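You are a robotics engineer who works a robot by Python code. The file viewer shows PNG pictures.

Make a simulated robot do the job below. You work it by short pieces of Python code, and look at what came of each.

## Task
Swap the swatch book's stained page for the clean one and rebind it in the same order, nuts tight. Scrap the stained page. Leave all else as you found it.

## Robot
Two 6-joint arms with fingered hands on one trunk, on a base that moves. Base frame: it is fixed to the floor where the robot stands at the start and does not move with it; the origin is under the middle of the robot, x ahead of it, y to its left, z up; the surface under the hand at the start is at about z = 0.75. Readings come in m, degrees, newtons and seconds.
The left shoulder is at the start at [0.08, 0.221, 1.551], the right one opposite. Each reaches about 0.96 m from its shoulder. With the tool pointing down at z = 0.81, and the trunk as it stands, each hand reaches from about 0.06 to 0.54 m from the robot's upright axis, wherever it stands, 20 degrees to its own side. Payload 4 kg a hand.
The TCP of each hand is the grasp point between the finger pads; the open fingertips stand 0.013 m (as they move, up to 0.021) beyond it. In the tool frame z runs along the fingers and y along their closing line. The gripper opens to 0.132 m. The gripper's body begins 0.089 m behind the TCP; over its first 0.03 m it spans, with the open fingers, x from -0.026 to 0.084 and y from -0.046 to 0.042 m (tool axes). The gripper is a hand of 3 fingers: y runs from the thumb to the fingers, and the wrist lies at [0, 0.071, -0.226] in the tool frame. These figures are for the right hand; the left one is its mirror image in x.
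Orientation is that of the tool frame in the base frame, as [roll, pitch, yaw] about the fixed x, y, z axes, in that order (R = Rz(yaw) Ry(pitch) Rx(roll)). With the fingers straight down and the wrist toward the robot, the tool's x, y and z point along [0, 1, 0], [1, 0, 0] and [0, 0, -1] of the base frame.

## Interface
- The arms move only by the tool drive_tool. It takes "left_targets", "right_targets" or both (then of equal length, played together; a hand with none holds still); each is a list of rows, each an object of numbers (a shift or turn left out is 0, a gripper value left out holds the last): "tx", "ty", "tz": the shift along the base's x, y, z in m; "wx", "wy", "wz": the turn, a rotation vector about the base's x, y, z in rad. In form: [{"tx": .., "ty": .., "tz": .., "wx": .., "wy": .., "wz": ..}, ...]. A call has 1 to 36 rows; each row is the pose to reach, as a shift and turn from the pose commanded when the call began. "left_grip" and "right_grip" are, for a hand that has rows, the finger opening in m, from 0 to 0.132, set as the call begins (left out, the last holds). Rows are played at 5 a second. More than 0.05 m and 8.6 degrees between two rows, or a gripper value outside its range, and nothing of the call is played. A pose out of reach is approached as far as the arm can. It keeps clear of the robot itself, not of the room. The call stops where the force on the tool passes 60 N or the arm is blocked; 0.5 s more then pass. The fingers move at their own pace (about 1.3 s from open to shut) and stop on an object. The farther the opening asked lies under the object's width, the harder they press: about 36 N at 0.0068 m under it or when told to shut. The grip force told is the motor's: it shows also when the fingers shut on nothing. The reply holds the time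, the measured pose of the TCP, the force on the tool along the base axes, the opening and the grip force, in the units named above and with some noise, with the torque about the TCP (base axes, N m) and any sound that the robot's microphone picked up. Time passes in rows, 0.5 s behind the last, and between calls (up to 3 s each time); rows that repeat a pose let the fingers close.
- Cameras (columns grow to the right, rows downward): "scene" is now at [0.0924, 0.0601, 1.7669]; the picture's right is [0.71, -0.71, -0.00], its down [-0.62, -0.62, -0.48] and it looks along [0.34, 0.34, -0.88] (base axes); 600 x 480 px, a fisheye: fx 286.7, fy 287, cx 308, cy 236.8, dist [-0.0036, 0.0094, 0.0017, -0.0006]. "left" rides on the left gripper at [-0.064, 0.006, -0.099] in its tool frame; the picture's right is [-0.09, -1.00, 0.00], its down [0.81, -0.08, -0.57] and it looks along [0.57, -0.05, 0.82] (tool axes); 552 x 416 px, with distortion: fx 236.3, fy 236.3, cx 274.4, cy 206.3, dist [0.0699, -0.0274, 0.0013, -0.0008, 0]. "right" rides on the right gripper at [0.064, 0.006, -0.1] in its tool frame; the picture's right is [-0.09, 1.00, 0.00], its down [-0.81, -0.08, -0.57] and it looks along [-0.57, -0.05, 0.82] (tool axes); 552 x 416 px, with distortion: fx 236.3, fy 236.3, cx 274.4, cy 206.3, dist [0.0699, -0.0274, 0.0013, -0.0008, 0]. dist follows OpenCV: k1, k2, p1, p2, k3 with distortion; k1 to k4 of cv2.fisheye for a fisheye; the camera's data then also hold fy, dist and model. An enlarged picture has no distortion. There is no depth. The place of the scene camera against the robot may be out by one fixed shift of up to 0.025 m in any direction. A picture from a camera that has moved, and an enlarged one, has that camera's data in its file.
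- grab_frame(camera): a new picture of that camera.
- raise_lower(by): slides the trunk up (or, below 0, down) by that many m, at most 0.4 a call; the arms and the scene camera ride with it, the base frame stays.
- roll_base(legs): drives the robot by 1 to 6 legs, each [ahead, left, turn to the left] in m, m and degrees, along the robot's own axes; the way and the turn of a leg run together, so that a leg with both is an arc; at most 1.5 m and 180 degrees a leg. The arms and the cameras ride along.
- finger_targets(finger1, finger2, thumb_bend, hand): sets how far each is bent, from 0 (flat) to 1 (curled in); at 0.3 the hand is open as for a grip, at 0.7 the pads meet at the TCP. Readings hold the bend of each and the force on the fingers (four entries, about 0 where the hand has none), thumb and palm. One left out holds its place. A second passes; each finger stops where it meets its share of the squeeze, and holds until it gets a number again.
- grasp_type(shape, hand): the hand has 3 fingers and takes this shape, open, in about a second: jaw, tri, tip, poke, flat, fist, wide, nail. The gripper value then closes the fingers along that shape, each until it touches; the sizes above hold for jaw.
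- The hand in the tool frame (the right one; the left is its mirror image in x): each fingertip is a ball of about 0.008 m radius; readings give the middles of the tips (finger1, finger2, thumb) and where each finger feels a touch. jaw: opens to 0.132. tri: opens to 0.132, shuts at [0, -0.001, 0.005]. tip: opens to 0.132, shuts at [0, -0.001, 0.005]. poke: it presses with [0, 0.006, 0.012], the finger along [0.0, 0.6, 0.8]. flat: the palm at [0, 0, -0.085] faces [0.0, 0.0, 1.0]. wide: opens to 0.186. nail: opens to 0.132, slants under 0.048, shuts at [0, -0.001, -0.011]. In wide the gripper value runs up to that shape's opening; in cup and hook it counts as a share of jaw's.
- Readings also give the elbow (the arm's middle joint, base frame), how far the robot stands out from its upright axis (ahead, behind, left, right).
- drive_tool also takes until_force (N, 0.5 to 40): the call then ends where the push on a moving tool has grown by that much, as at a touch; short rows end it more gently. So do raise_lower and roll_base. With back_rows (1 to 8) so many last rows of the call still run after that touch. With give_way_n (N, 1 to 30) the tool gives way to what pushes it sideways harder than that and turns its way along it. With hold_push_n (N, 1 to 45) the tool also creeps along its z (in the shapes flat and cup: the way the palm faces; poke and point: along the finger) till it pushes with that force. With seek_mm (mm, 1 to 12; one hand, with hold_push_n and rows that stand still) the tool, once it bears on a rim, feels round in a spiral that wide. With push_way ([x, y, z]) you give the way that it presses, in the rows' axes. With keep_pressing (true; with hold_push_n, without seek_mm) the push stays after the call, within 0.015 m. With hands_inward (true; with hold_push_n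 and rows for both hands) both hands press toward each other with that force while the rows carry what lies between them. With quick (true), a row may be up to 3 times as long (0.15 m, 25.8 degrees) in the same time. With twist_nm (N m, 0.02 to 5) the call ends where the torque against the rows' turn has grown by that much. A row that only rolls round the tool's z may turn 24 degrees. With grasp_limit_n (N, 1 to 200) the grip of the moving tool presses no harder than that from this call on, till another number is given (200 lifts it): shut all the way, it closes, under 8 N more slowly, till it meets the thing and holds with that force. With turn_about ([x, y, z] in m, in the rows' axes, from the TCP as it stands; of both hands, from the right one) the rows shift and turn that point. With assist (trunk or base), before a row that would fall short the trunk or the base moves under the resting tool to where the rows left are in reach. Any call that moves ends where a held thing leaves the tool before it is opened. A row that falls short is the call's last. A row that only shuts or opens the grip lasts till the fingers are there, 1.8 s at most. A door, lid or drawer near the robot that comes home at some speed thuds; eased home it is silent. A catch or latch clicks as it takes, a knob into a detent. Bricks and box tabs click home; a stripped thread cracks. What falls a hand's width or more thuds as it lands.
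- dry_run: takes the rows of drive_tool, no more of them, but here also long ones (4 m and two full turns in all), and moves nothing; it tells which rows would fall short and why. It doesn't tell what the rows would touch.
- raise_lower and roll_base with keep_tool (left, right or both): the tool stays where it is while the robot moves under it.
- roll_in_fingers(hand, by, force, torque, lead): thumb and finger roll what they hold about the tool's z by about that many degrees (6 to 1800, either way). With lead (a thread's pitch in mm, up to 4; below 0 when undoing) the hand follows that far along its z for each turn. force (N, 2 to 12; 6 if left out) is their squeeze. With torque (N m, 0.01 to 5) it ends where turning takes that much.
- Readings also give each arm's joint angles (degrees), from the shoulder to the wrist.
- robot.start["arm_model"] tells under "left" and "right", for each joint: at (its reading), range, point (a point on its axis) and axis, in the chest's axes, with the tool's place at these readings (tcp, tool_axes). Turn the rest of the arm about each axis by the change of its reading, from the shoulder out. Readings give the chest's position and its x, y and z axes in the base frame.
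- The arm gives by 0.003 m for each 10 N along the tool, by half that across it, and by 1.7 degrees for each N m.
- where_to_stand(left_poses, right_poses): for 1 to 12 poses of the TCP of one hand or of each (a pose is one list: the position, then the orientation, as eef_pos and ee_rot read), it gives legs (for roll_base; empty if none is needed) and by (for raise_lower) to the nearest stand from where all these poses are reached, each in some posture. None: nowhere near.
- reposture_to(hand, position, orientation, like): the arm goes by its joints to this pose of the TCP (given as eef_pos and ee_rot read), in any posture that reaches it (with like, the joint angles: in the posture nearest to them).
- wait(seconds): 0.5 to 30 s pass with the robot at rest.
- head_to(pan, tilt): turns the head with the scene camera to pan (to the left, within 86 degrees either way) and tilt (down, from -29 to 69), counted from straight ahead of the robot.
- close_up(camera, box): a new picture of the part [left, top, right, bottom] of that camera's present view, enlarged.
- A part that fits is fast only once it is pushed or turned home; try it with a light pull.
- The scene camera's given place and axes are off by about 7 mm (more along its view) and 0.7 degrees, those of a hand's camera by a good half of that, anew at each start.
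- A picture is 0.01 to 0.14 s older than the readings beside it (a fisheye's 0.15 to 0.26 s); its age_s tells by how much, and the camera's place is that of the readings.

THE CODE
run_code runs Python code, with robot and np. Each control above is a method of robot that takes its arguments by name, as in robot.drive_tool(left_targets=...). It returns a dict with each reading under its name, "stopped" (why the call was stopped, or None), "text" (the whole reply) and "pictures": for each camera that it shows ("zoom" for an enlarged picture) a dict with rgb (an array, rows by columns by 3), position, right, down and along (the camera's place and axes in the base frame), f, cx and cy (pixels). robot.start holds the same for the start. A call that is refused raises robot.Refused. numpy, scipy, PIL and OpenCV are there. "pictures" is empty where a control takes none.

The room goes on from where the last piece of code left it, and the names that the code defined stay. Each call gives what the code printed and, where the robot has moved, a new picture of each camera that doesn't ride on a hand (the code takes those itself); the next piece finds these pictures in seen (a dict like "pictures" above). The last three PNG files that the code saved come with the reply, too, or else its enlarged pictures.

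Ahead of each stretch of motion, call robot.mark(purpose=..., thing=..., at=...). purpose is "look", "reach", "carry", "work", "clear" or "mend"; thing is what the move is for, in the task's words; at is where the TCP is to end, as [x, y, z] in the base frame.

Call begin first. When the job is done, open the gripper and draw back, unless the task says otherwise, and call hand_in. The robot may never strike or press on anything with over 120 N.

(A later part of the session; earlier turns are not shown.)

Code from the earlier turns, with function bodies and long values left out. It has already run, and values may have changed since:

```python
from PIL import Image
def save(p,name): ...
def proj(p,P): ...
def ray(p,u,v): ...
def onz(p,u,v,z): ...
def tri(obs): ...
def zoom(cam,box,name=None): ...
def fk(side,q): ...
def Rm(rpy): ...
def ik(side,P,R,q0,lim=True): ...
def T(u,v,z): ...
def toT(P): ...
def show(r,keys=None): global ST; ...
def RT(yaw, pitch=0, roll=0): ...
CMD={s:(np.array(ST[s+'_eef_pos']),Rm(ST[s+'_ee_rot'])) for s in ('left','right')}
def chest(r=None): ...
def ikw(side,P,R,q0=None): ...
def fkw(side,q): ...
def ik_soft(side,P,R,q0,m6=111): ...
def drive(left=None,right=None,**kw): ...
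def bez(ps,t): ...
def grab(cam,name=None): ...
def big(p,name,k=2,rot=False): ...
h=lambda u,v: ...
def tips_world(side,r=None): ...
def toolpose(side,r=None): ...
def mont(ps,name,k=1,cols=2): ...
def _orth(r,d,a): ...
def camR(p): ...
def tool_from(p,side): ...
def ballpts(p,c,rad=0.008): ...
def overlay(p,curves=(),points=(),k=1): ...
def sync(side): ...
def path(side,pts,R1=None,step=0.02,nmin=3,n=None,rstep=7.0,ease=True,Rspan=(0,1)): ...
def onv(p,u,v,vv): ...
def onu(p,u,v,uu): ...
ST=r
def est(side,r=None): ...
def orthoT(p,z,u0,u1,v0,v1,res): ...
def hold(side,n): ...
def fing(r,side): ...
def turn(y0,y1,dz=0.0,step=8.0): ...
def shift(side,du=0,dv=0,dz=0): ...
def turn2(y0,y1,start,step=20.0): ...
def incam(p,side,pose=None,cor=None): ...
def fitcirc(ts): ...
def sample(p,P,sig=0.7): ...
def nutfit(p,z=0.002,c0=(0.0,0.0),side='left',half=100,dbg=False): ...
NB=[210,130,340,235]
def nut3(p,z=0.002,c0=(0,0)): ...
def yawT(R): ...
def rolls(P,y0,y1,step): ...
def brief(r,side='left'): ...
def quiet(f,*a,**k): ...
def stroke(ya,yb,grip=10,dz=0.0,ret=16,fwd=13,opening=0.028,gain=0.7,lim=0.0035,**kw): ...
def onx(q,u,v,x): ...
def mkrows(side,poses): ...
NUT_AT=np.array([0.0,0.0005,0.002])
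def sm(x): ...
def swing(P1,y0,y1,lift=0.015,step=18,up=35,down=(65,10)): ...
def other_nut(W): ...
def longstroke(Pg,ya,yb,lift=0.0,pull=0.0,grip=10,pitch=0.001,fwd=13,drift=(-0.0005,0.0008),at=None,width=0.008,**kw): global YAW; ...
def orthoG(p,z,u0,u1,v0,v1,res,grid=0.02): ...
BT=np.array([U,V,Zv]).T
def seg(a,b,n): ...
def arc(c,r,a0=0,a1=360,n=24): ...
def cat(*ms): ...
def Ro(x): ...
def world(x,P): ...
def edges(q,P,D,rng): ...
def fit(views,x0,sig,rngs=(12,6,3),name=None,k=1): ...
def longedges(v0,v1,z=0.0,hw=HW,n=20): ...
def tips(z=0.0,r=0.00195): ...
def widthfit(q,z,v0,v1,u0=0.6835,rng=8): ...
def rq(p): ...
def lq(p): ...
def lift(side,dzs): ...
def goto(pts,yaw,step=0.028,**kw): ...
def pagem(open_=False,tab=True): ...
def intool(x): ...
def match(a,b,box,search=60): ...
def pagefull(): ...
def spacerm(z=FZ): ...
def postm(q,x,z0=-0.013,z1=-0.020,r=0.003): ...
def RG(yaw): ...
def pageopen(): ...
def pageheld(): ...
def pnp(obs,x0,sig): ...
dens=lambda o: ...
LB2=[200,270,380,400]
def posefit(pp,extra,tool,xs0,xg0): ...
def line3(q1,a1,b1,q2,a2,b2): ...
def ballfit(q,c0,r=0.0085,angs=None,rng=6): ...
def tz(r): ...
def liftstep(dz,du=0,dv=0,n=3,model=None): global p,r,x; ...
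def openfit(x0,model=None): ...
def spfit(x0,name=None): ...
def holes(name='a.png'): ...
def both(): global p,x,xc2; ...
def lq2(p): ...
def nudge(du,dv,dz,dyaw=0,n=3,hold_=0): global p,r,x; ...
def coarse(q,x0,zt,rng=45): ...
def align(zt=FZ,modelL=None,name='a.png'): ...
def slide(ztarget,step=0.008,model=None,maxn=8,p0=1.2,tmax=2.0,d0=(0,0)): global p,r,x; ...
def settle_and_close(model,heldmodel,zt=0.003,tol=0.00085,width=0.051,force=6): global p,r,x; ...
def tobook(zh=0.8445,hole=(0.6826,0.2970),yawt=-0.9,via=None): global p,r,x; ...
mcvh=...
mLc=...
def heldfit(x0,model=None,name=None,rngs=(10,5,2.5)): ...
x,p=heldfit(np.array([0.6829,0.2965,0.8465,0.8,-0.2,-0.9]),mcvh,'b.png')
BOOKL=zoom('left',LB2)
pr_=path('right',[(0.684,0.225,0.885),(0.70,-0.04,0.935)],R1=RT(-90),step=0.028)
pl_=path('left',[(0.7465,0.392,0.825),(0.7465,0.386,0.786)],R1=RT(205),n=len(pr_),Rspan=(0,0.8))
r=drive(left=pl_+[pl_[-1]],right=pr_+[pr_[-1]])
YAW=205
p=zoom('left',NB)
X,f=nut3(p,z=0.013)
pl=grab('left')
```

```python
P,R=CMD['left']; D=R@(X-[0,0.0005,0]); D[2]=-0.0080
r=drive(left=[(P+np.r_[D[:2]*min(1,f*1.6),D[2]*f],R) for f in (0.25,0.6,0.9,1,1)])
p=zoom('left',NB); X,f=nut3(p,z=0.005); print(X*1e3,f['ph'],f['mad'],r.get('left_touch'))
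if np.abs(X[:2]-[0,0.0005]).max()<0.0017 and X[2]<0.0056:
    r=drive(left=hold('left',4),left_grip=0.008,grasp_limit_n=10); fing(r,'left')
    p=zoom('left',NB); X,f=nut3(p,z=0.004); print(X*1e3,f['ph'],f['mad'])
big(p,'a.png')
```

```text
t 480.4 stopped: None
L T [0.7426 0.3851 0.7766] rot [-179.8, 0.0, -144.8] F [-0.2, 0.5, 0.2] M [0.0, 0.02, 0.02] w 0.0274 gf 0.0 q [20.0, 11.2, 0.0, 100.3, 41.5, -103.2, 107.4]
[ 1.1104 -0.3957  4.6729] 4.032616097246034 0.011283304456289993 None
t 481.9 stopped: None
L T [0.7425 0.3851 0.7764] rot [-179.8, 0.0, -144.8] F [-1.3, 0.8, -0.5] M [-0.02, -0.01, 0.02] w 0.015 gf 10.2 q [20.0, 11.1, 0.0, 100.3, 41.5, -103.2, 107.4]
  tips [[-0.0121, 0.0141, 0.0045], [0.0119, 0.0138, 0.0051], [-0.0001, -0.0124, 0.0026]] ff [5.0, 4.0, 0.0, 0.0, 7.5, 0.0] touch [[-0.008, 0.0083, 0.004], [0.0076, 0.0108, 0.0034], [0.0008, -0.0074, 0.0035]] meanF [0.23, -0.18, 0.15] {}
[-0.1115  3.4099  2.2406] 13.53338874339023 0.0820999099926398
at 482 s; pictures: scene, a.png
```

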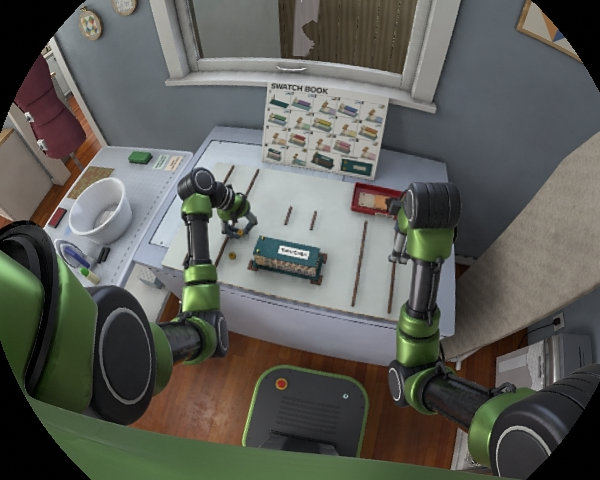

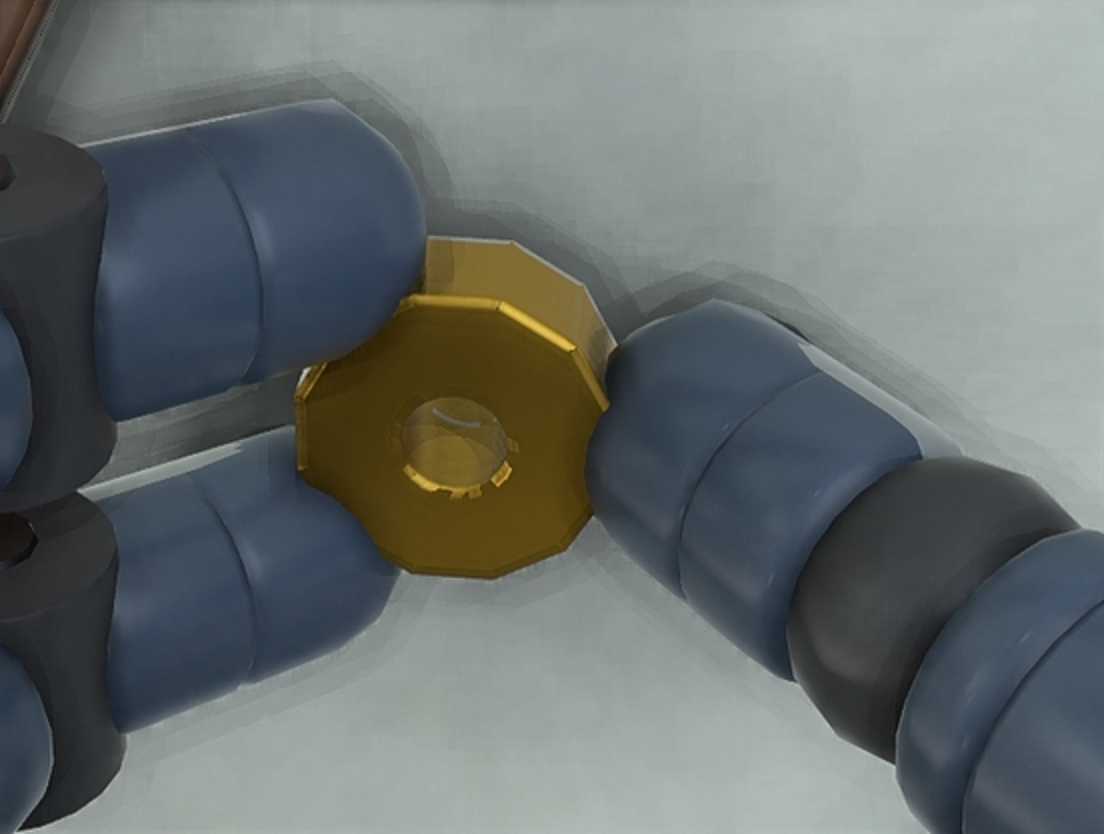

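```python
ch=ST['chest position'][2]; print(ch); up=1.583-ch
for pt,yw_ in (((0.7425,0.385,0.79),205),((0.7425,0.385,0.83),205),((0.66,0.3885,0.776),205),((0.66,0.3885,0.776),180),((0.7043,0.2988,0.845),205),((0.7043,0.2988,0.845),225),((0.662,0.299,0.845),205),((0.662,0.299,0.845),225)):
    q_,e_=ikw('left',T(*pt)-[0,0,up],RT(yw_)); print(pt,yw_,q_.round(0),round(e_,5))
print(ikw('right',T(0.70,-0.04,0.935)-[0,0,up],RT(-90)))
for post in ((0.7043,0.2988),(0.662,0.299)):
    q0=ikw('left',T(*post,0.845)-[0,0,up],RT(205))[0]
    for yw_ in (240,225,205,160,120,80,40,0,-30,-52,-60,-70):
        q0,e_=ikw('left',T(*post,0.845)-[0,0,up],RT(yw_),q0); print(post,yw_,q0.round(0),round(e_,5))
```

```text
1.2741
(0.7425, 0.385, 0.79) 205 [ 20.  32.   0.  12.  52. -54.  59.] 0.00378
(0.7425, 0.385, 0.83) 205 [ 20.  19.   0.  45.  44. -68.  76.] 0.0
(0.66, 0.3885, 0.776) 205 [ 25.  11.   0.  46.  45. -65.  67.] 0.0
(0.66, 0.3885, 0.776) 180 [ 24.  18.   0.  35.  37. -76.  49.] 0.0
(0.7043, 0.2988, 0.845) 205 [ 10.   5.   0.  66.  43. -67.  89.] 0.0
(0.7043, 0.2988, 0.845) 225 [  8.   2.   0.  71.  40. -54. 107.] 0.0
(0.662, 0.299, 0.845) 205 [ 11.  -1.   0.  74.  42. -68.  89.] 0.0
(0.662, 0.299, 0.845) 225 [  9.  -5.   0.  78.  40. -55. 107.] 0.0
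(array([ -17.6732,   -4.7851,    0.    ,   93.4706,  -14.9901,  -51.1461, -156.353 ]), np.float64(3.694224990694323e-14))
(0.7043, 0.2988) 240 [  6.  -0.   0.  73.  34. -44. 125.] 0.0
(0.7043, 0.2988) 225 [  8.   2.   0.  71.  40. -54. 107.] 0.0
(0.7043, 0.2988) 205 [ 10.   5.   0.  66.  43. -67.  89.] 0.0
(0.7043, 0.2988) 160 [  9.  15.   0.  53.  34. -91.  54.] 0.0
(0.7043, 0.2988) 120 [   4.   23.    0.   42.   16. -101.   23.] 0.0
(0.7043, 0.2988) 80 [  -1.   25.    0.   39.   -6. -103.   -8.] 0.0
(0.7043, 0.2988) 40 [ -7.  19.   0.  47. -27. -97. -40.] 0.0
(0.7043, 0.2988) 0 [-10.  10.   0.  60. -40. -81. -70.] 0.0
(0.7043, 0.2988) -30 [ -9.   4.   0.  68. -42. -63. -95.] 0.0
(0.7043, 0.2988) -52 [  -7.    0.    0.   72.  -37.  -48. -117.] 0.0
(0.7043, 0.2988) -60 [  -5.   -1.    0.   73.  -33.  -43. -127.] 0.0
(0.7043, 0.2988) -70 [  -4.   -2.    0.   74.  -24.  -38. -142.] 0.0
(0.662, 0.299) 240 [  7.  -7.   0.  80.  34. -45. 124.] 0.0
(0.662, 0.299) 225 [  9.  -5.   0.  78.  40. -55. 107.] 0.0
(0.662, 0.299) 205 [ 11.  -1.   0.  74.  42. -68.  89.] 0.0
(0.662, 0.299) 160 [ 10.   7.   0.  64.  34. -94.  55.] 0.0
(0.662, 0.299) 120 [   5.   13.    0.   56.   16. -106.   24.] 0.0
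(0.662, 0.299) 80 [  -1.   15.    0.   54.   -6. -108.   -9.] 0.0
(0.662, 0.299) 40 [  -7.   11.    0.   60.  -27. -100.  -41.] 0.0
(0.662, 0.299) 0 [-11.   3.   0.  69. -40. -83. -71.] 0.0
(0.662, 0.299) -30 [-10.  -3.   0.  76. -42. -64. -94.] 0.0
(0.662, 0.299) -52 [  -7.   -6.    0.   79.  -37.  -49. -116.] 0.0
(0.662, 0.299) -60 [  -6.   -7.    0.   80.  -33.  -44. -126.] 0.0
(0.662, 0.299) -70 [  -4.   -8.    0.   81.  -25.  -38. -142.] 0.0
at 482 s; pictures: none, as the robot has not moved
```

```python
robot.mark(purpose='carry',thing='nut, to the far post',at=[float(v) for v in T(0.7043,0.2988,0.850)])
r=drive(left=lift('left',[0.003,0.008,0.014]))
p=zoom('left',NB); X,f=nut3(p,z=0.003); print(X*1e3,f['ph'],f['mad'])
if abs(X[2]-0.0025)<0.003 and r['left_grip_width']>0.011:
    r=robot.raise_lower(by=0.075,keep_tool='right'); CMD['left']=(CMD['left'][0]+[0,0,0.075],CMD['left'][1])
    r=robot.raise_lower(by=0.234,keep_tool='both'); show(r); print(r['chest position'],toT(CMD['left'][0]))
    p=zoom('left',NB); X,f=nut3(p,z=0.003); print(X*1e3,f['ph'],f['mad'])
big(p,'a.png'); pr=grab('right'); big(pr,'b.png')
```

```text
t 483.0 stopped: None
L T [0.7436 0.3852 0.7913] rot [-179.8, 0.0, -144.8] F [-0.3, -0.3, -0.5] M [-0.03, -0.01, -0.02] w 0.015 gf 10.0 q [20.0, 11.8, 0.0, 102.0, 41.9, -104.9, 109.1]
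[-0.1027  3.4119  2.3094] 14.244243694618035 0.09126098740989183
t 488.6 stopped: None
L T [0.7426 0.385  0.8651] rot [-179.8, 0.0, -144.8] F [0.3, 0.5, 0.2] M [0.0, 0.02, 0.02] w 0.0139 gf 9.9 q [20.0, 13.8, 0.0, 59.5, 42.0, -74.3, 82.3]
R T [ 0.7014 -0.0397  0.9337] rot [-179.9, -0.1, -79.9] F [-0.1, -0.5, -1.4] M [0.02, 0.0, -0.04] w 0.0668 gf 0.1 q [-17.7, -5.2, 0.0, 93.9, -15.2, -51.1, -156.3]
[0.2058, 0.1109, 1.5818] [0.7414 0.3859 0.867 ]
[0.3803 2.7403 3.273 ] 13.528053389315442 0.04835035134894555
at 489 s; pictures: scene, a.png, b.png
```

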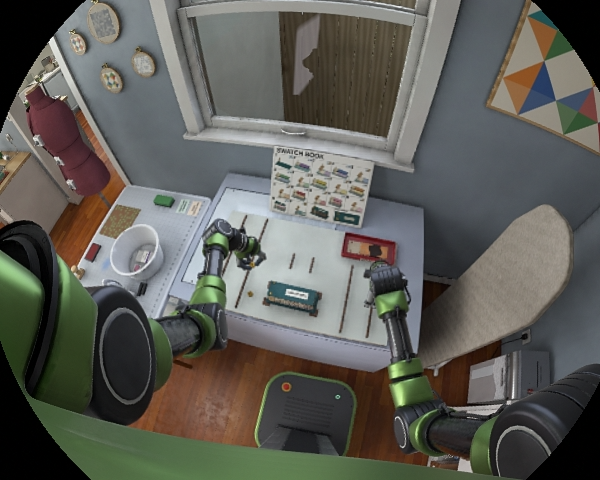

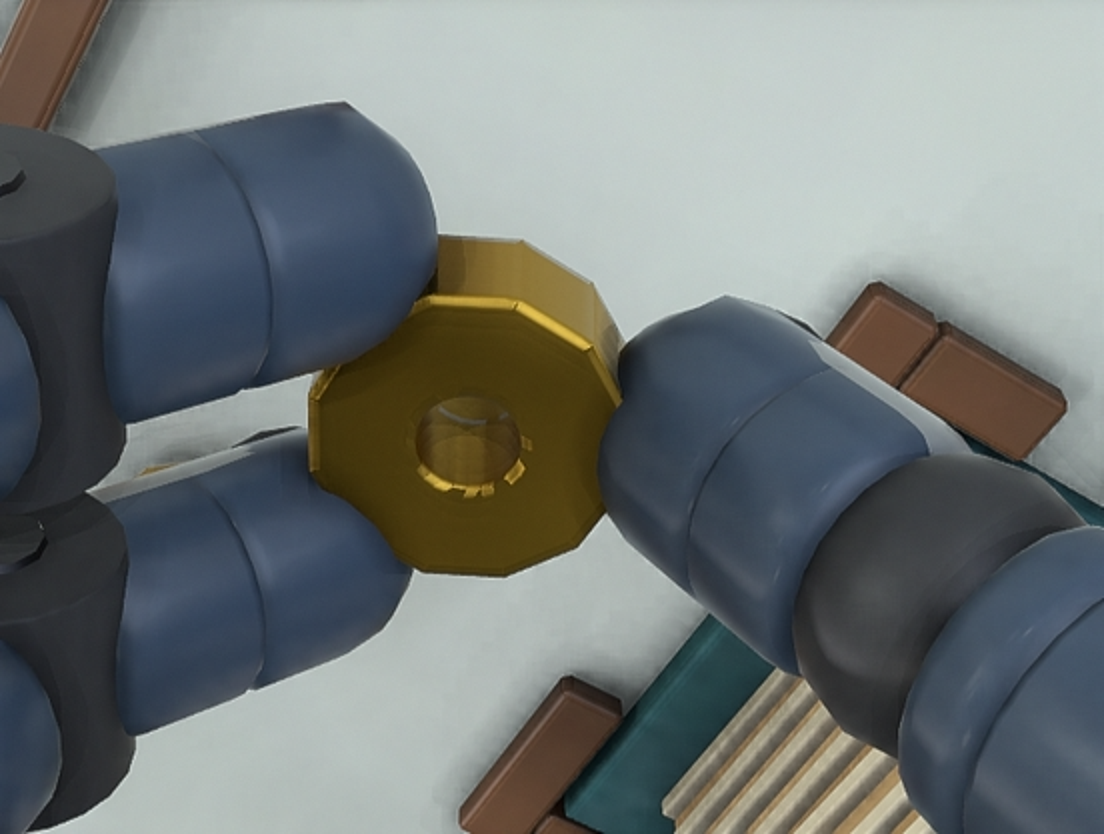

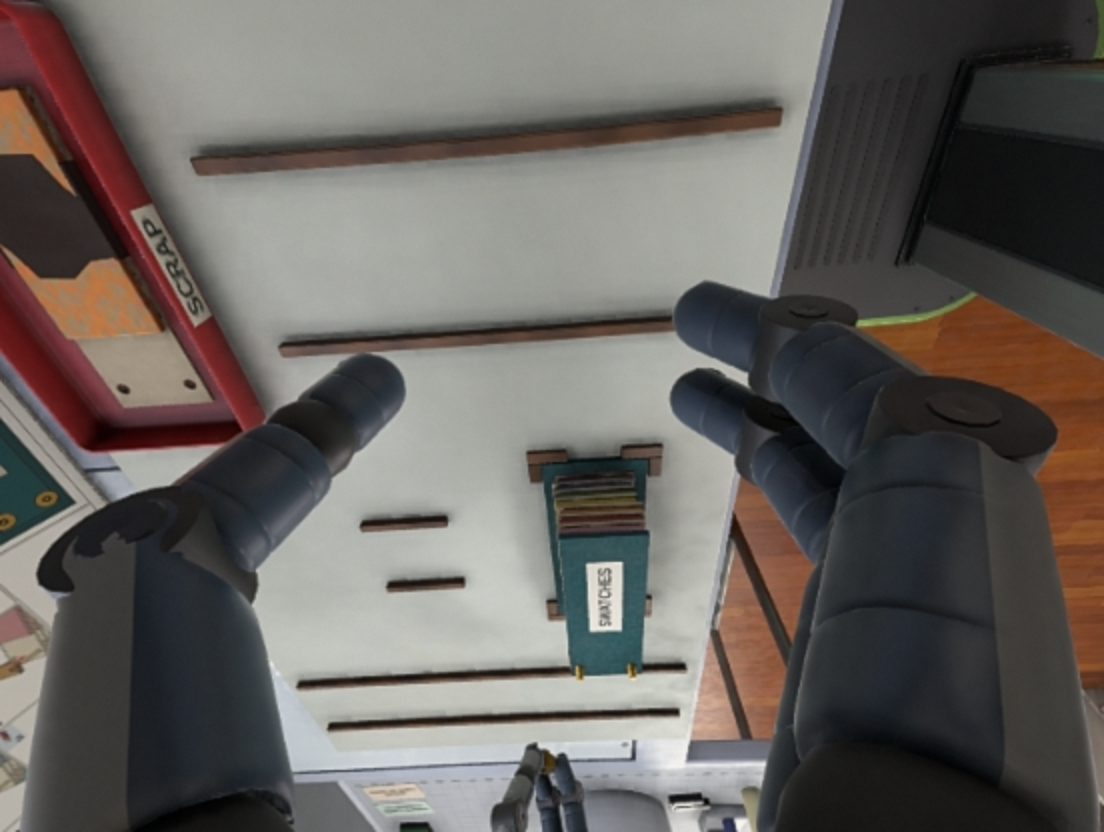

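```python
CMD['left']=(CMD['left'][0]+T(0.0008,-0.0006,-0.0015),CMD['left'][1])
FAR=T(0.7043,0.2988,0); NEAR=T(0.662,0.2991,0)
R=RT(205); P1=FAR-R@np.array([0.0002,0.0028,0]); P1[2]=0.8615
ps=path('left',[tuple(toT(P1))],step=0.016); r=drive(left=ps+[ps[-1]])
p=zoom('left',[205,95,345,201]); big(p,'a.png')
pr=zoom('right',[268,328,328,373]); big(pr,'b.png')
s0=grab('scene'); c=proj(s0,T(0.7043,0.2988,0.842))[0]; print(c); ps_=zoom('scene',[c[0]-15,c[1]-12,c[0]+15,c[1]+12],'c.png')
```

```text
t 490.8 stopped: None
L T [0.7082 0.2966 0.8631] rot [-179.9, 0.1, -144.8] F [-0.3, -0.8, -0.6] M [-0.01, 0.04, 0.0] w 0.0138 gf 9.9 q [9.4, 3.8, 0.0, 72.0, 41.7, -69.3, 92.2]
[274.6141 282.0266]
at 491 s; pictures: scene, a.png, b.png, c.png
```

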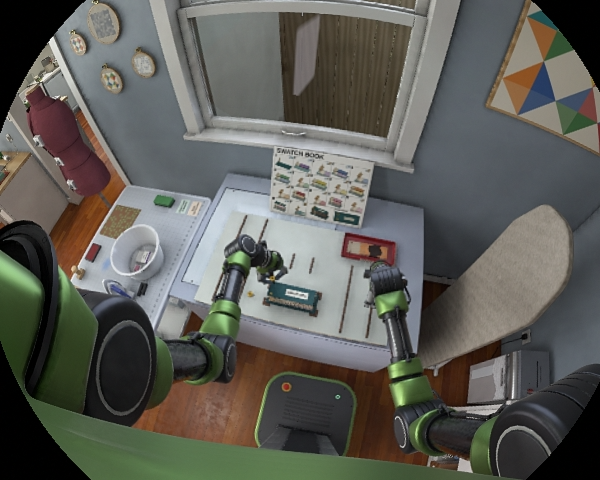

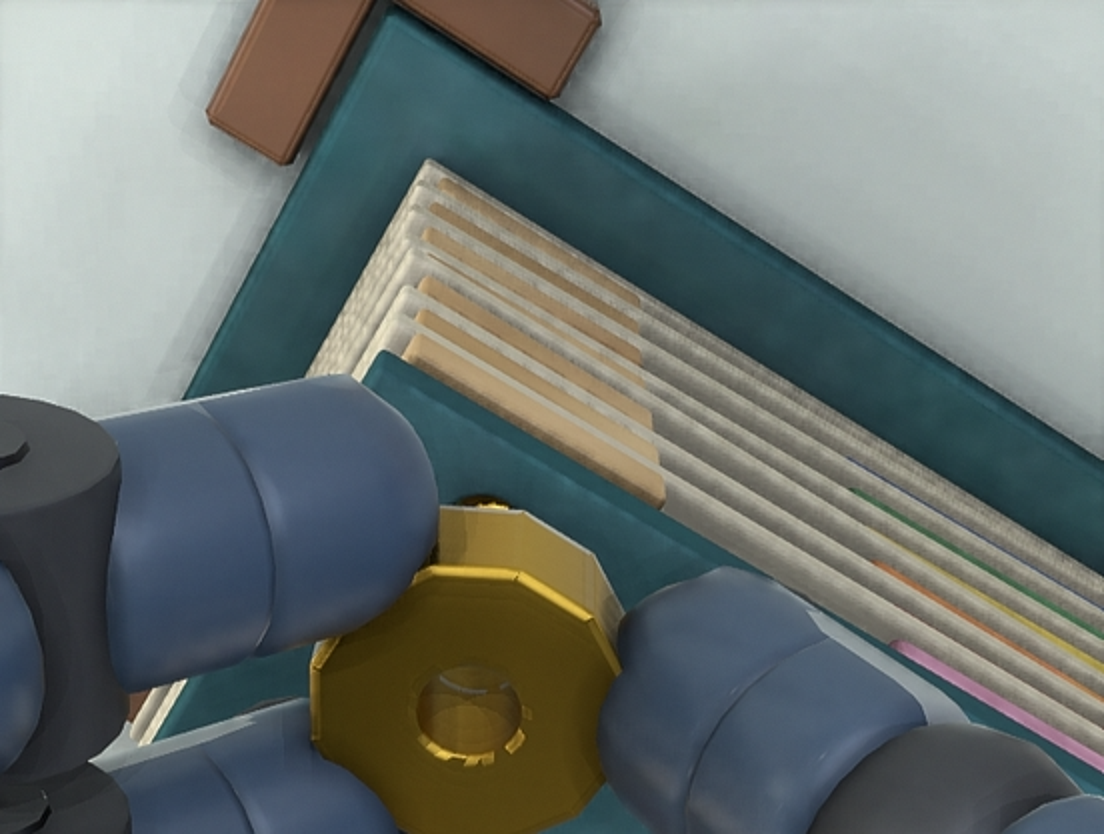

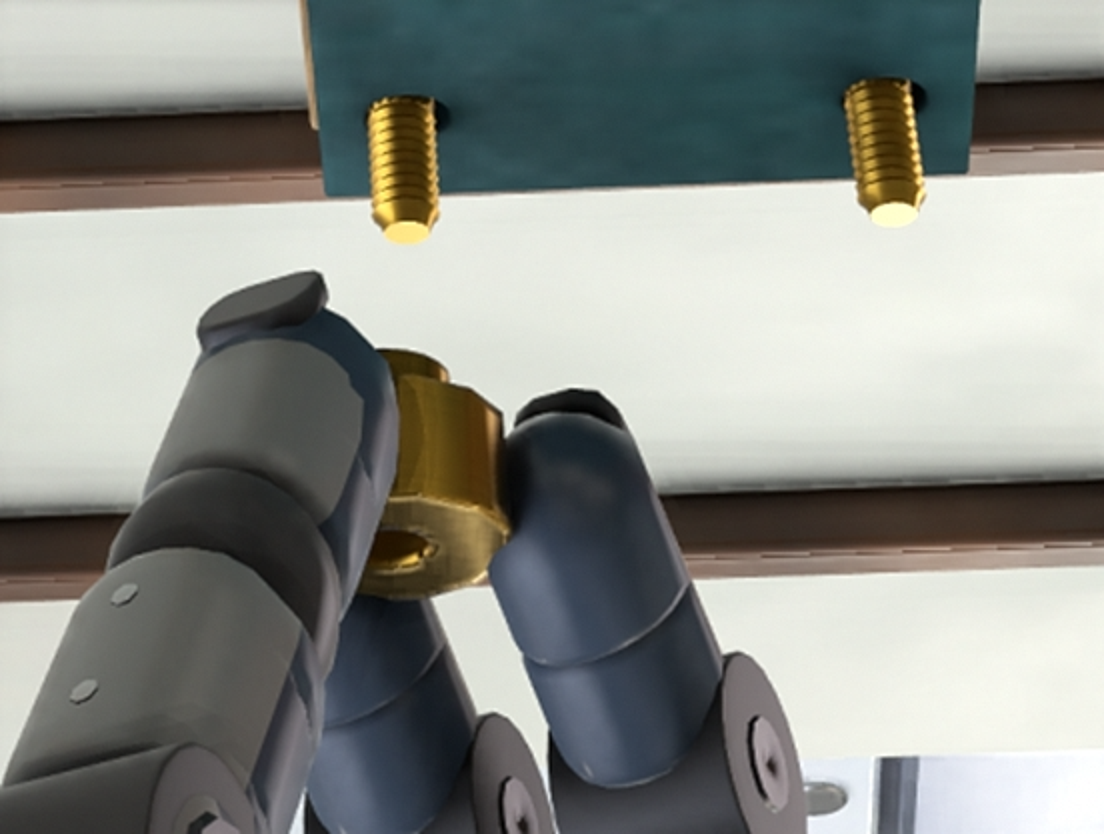

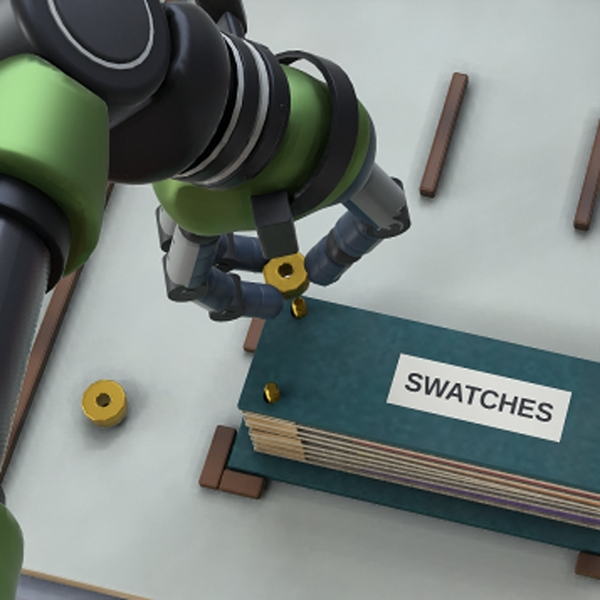

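```python
ps2=zoom('scene',[c[0]-5,c[1]-4.5,c[0]+5,c[1]+3.5],'c.png')
def rel(nr,tr_,ns,ts,pr,ps_):
    qr=incam(pr,'right',CMD['right'])
    N,e1=tri([(qr,*h(*nr)),(ps_,*ns)]); Tp,e2=tri([(qr,*h(*tr_)),(ps_,*ts)]); print(toT(N),toT(Tp),e1,e2,'nut top - tip mm',(toT(N-Tp)*1e3).round(1)); return toT(N-Tp)
d_=rel((399,548),(407,232),(286,270),(300,304),pr,ps_)
X,f=nut3(zoom('left',NB),z=0.003); print(X*1e3,toT(np.array(r['left_eef_pos'])+CMD['left'][1]@X),toT(CMD['left'][0]))
```

```text
[0.7062 0.3045 0.8633] [0.7025 0.2992 0.8395] [array([-8.7,  5.2]), array([-0.3,  3.8])] [array([-0.2,  0.1]), array([0. , 0.2])] nut top - tip mm [ 3.7  5.3 23.9]
[0.2419 2.6928 2.9282] [0.7068 0.299  0.8602] [0.7057 0.2963 0.8615]
at 491 s; pictures: c.png
```

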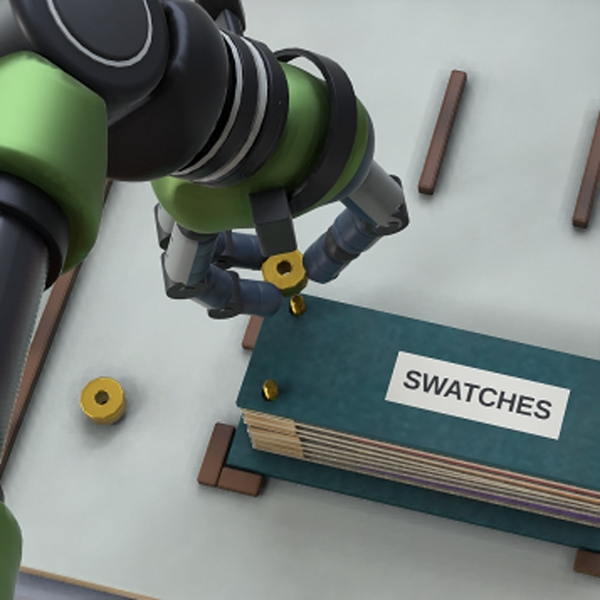

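```python
def plane_off(q,post_px,N):
    """signed distance of point N from the vertical plane through the camera and the post; also the plane's normal"""
    d=ray(q,*post_px); n=np.cross(d,[0,0,1.]); n/=np.linalg.norm(n); return n@(N-q['position']),n
Pl=np.array(r['left_eef_pos']); Rl=Rm(r['left_ee_rot'])
ql=incam(p,'left',(Pl,Rl)); N=Pl+Rl@X
d1,n1=plane_off(ql,h(484,502),N)
qr=incam(pr,'right',CMD['right']); Nr=onv(qr,*h(399,548),0.299); d2,n2=plane_off(qr,h(407,232),Nr)
print(d1*1e3,toT(n1),d2*1e3,toT(n2),toT(Nr),toT(onv(qr,*h(407,232),0.299)))
o=np.linalg.solve(np.array([toT(n1)[:2],toT(n2)[:2]]),[d1,d2]); print('nut - post mm',o*1e3)
```

```text
0.031860399049698576 [-0.4383  0.8989  0.    ] 2.0306780005702305 [ 0.9996 -0.0287 -0.    ] [0.7045 0.299  0.8649] [0.7025 0.299  0.8396]
nut - post mm [2.0614 1.0405]
at 491 s; pictures: none, as the robot has not moved
```

```python
def lnudge(du,dv,dz,n=3,hold_=1,**kw):
    global r
    P,R=CMD['left']; r=quiet(drive,left=[(P+T(du,dv,0)*min(1,f*1.5)+[0,0,dz*f],R) for f in list(np.arange(1,n+1)/n)+[1]*hold_],**kw)
    print(r['stopped'],'cmd',toT(CMD['left'][0]),'read',toT(r['left_eef_pos']),'F',(BT.T@np.array(r.get('left_mean force') or r['left_wrist_force'])).round(2),'w',r['left_grip_width'])
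def nutviews(box=(268,326,328,371)):
    global pr,ps_,p
    pr=zoom('right',box); big(pr,'b.png'); ps_=zoom('scene',[c[0]-15,c[1]-12,c[0]+15,c[1]+12])
    Image.fromarray(ps_['rgb']).crop((200,200,400,400)).resize((1000,1000),Image.BICUBIC).save('c.png'); p=zoom('left',[205,95,345,201]); big(p,'a.png')
lnudge(-0.0011,-0.0006,-0.0095,n=4,hold_=2); nutviews()
```

```text
None cmd [0.7046 0.2957 0.852 ] read [0.706  0.2959 0.8542] F [-0.08 -0.37 -0.27] w 0.0138
at 492 s; pictures: scene, b.png, c.png, a.png
```

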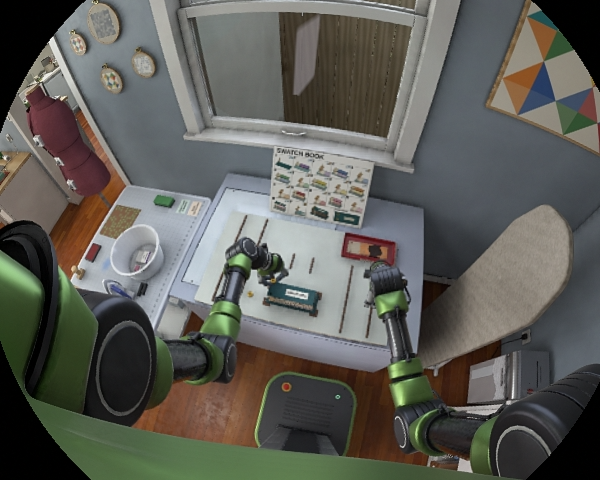

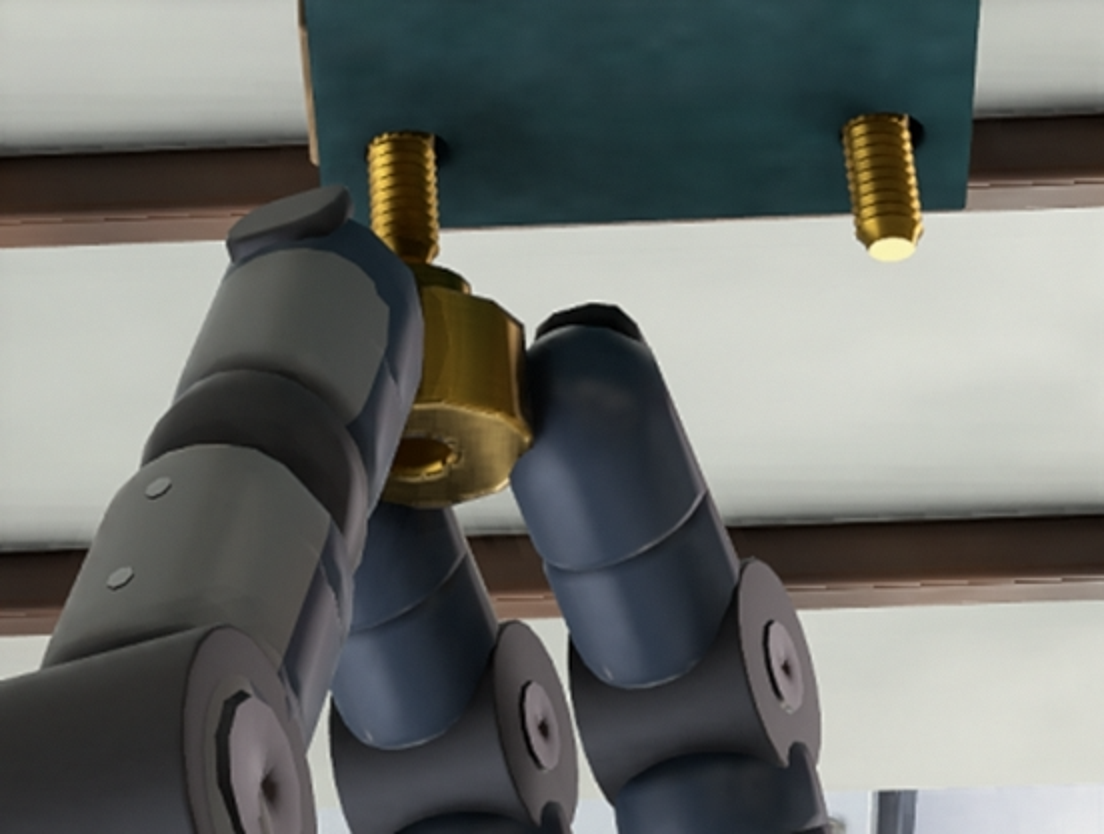

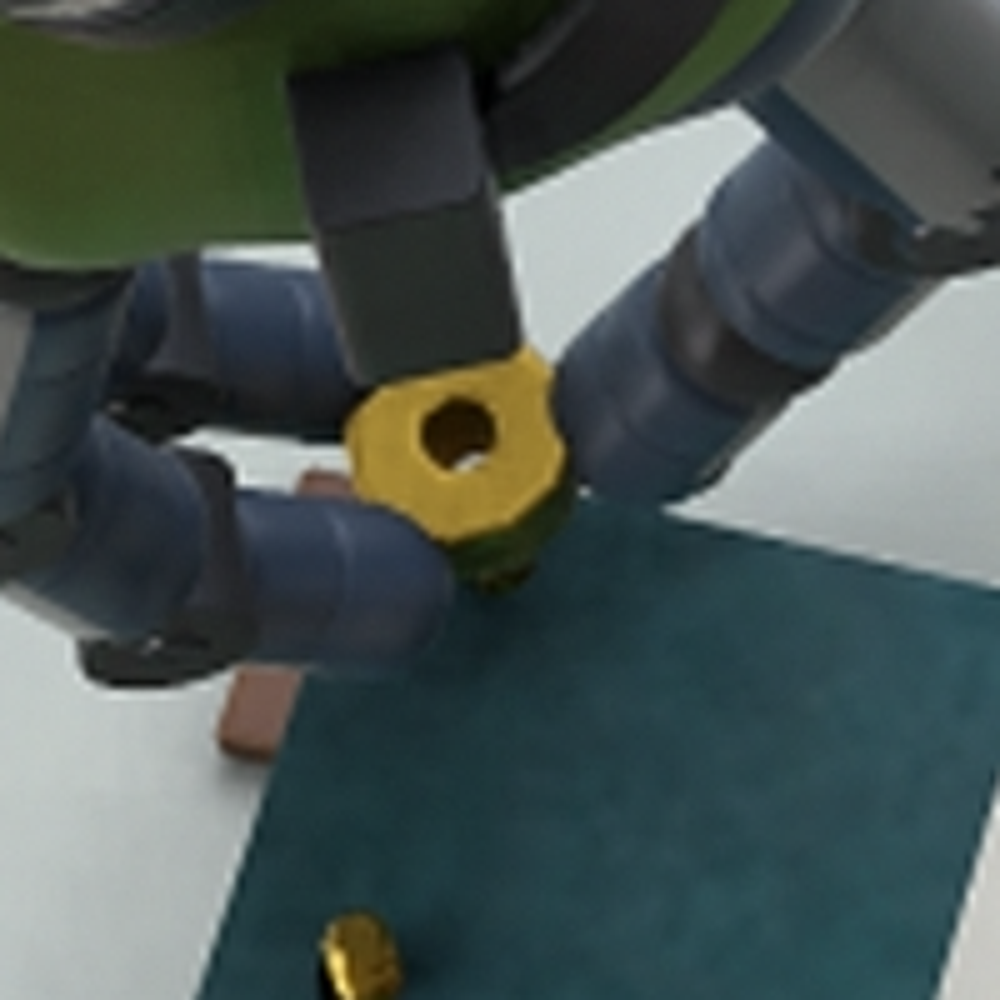

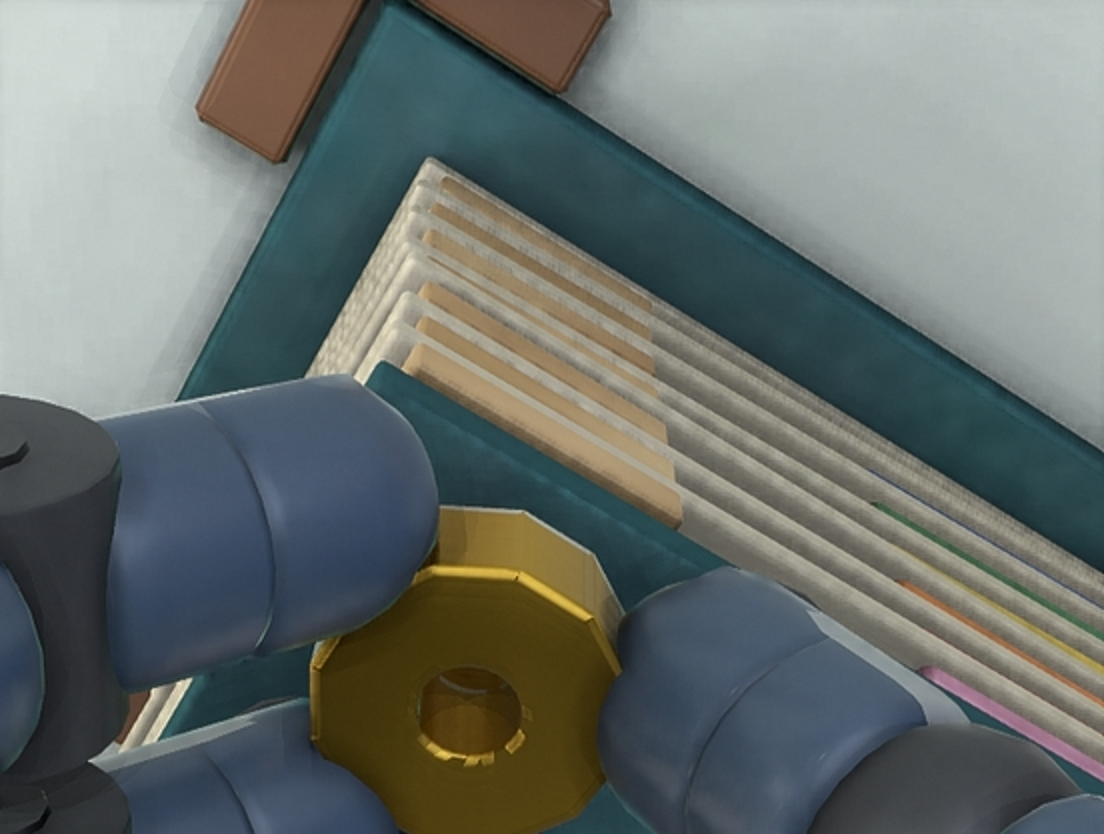

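```python
d_=rel((421,456),(406,266),(291.4,286.4),(300,303),pr,ps_)
qr=incam(pr,'right',CMD['right']); Nr=onv(qr,*h(421,456),0.299); Tr=onv(qr,*h(406,266),0.299); dz_=(Nr-Tr)[2]
d2,n2=plane_off(qr,h(406,266),Nr)
Ns=onz(ps_,291.4,286.4,0.8363+dz_); Ts=onz(ps_,300,303,0.8363); d1,n1=plane_off(ps_,(300,303),Ns)
print(dz_,toT(Ns-Ts)*1e3,d1*1e3,toT(n1),d2*1e3); print('nut - post mm',np.linalg.solve(np.array([toT(n1)[:2],toT(n2)[:2]]),[d1,d2])*1e3)
```

```text
[0.7032 0.3021 0.8542] [0.7029 0.2994 0.8393] [array([-5.8,  3.4]), array([-0.2,  2.4])] [array([-1.5,  0.9]), array([-0.1,  0.5])] nut top - tip mm [ 0.4  2.7 14.9]
0.015709173057365744 [ 0.96    2.7094 15.7092] -1.8896623565304176 [ 0.4907 -0.8713  0.    ] -0.4296012656242643
nut - post mm [-0.373   1.9587]
at 492 s; pictures: none, as the robot has not moved
```

```python
nutviews()
print(NB,c)
```

```text
[210, 130, 340, 235] [274.6141 282.0266]
at 492 s; pictures: b.png, c.png, a.png
```

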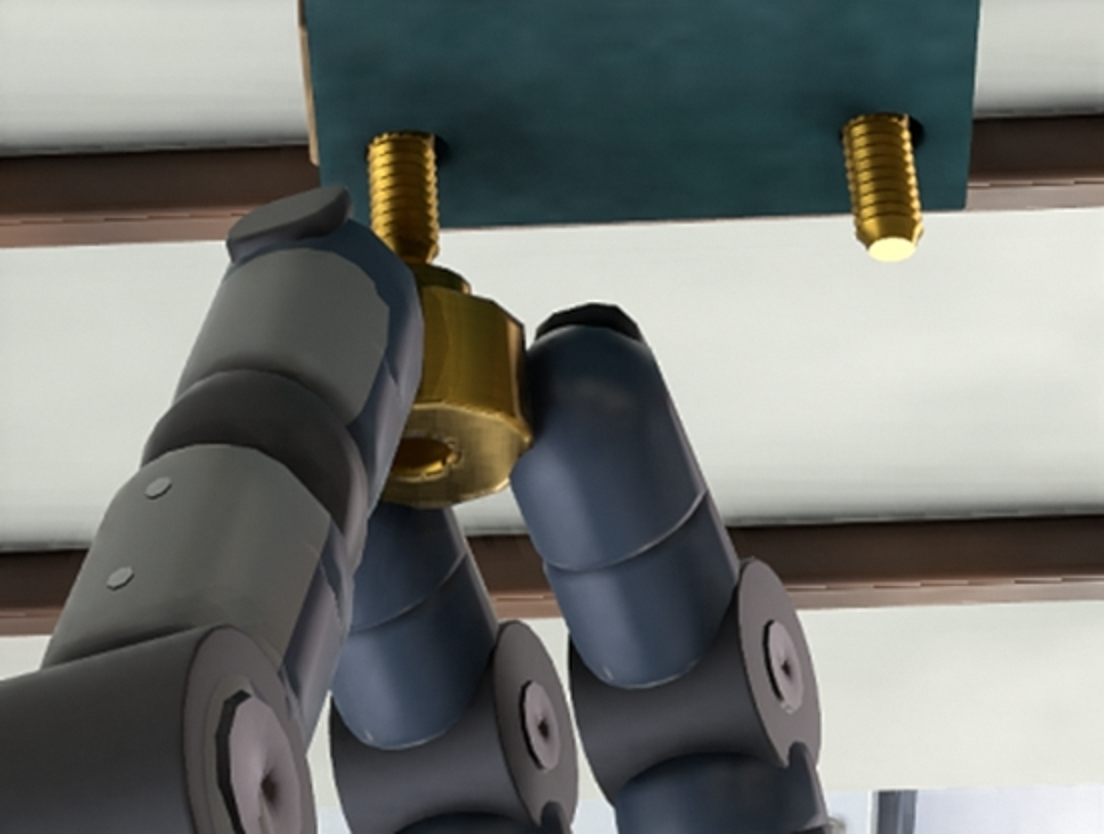

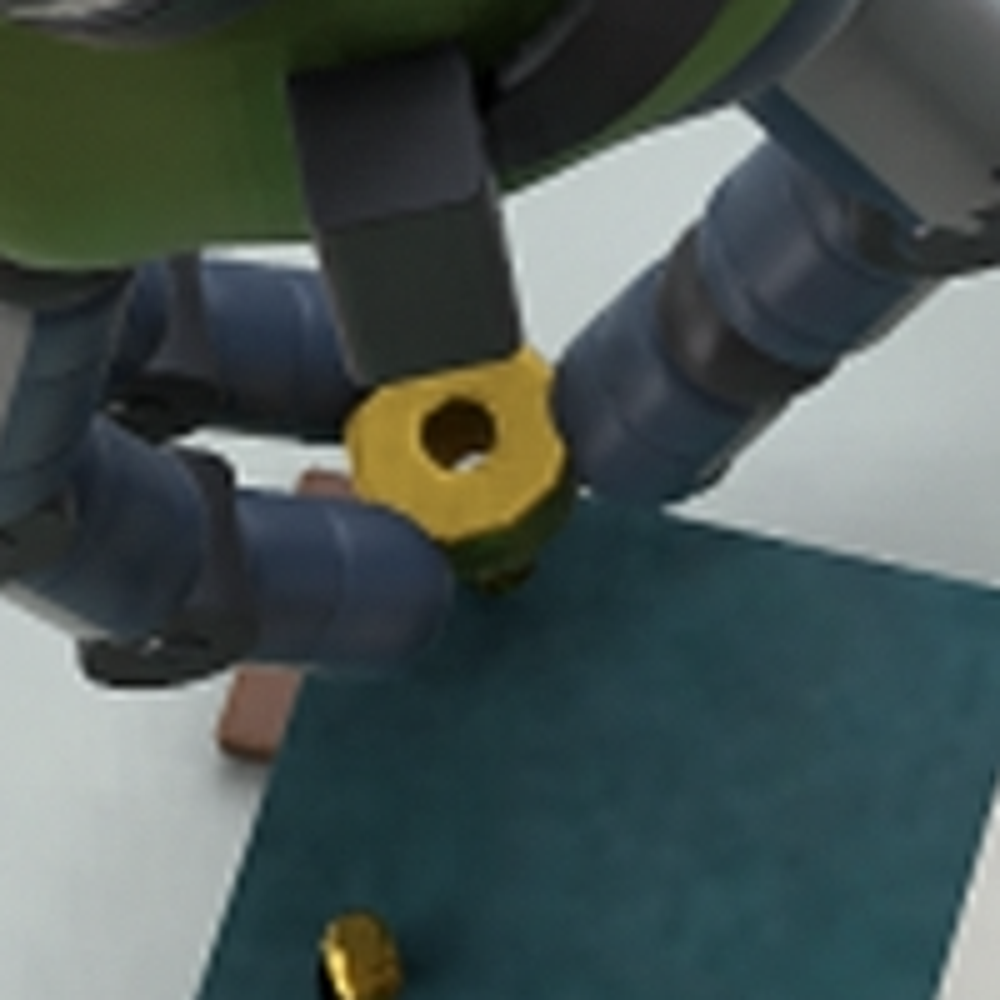

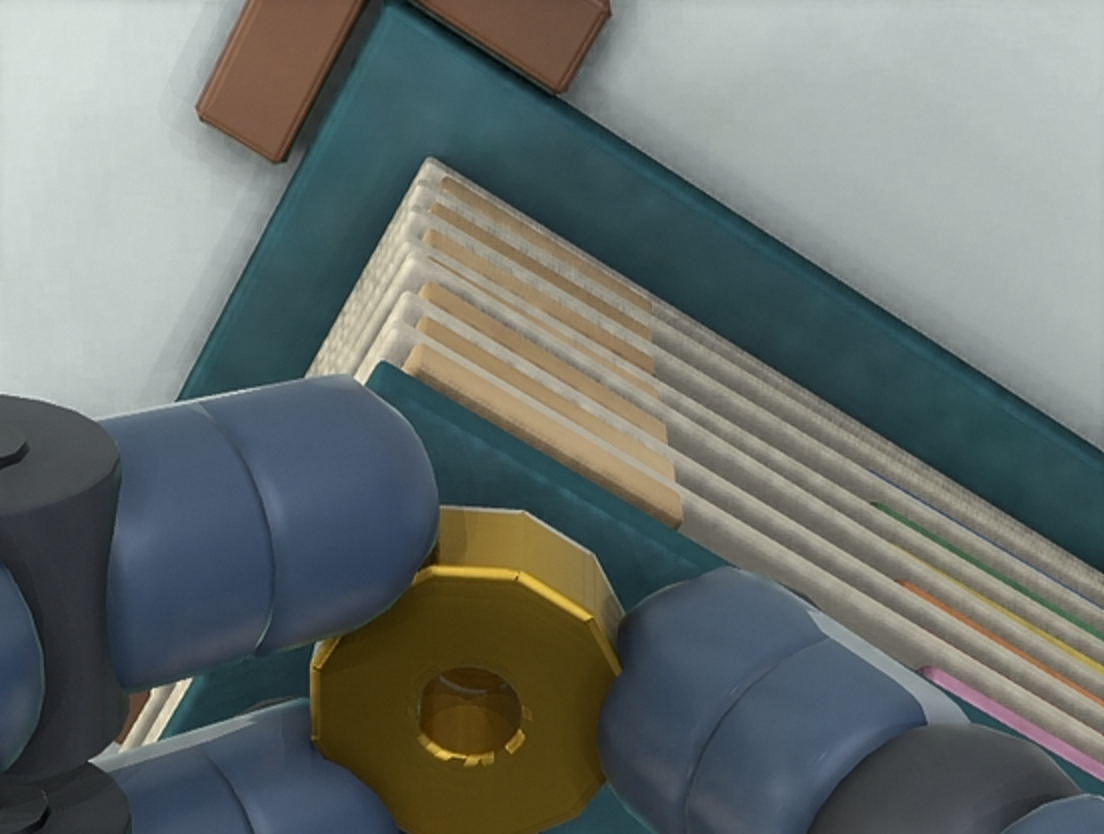

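```python
robot.mark(purpose="carry",thing="nut onto far post",at=[float(x) for x in CMD['left'][0]+[0,0,-0.006]])
lnudge(0.0003,-0.0008,-0.0035,n=4,hold_=2,until_force=3)
nutviews()
```

```text
None cmd [0.7049 0.2949 0.8485] read [0.7061 0.2957 0.8495] F [-0.35  0.15 -0.21] w 0.0143
at 494 s; pictures: scene, b.png, c.png, a.png
```

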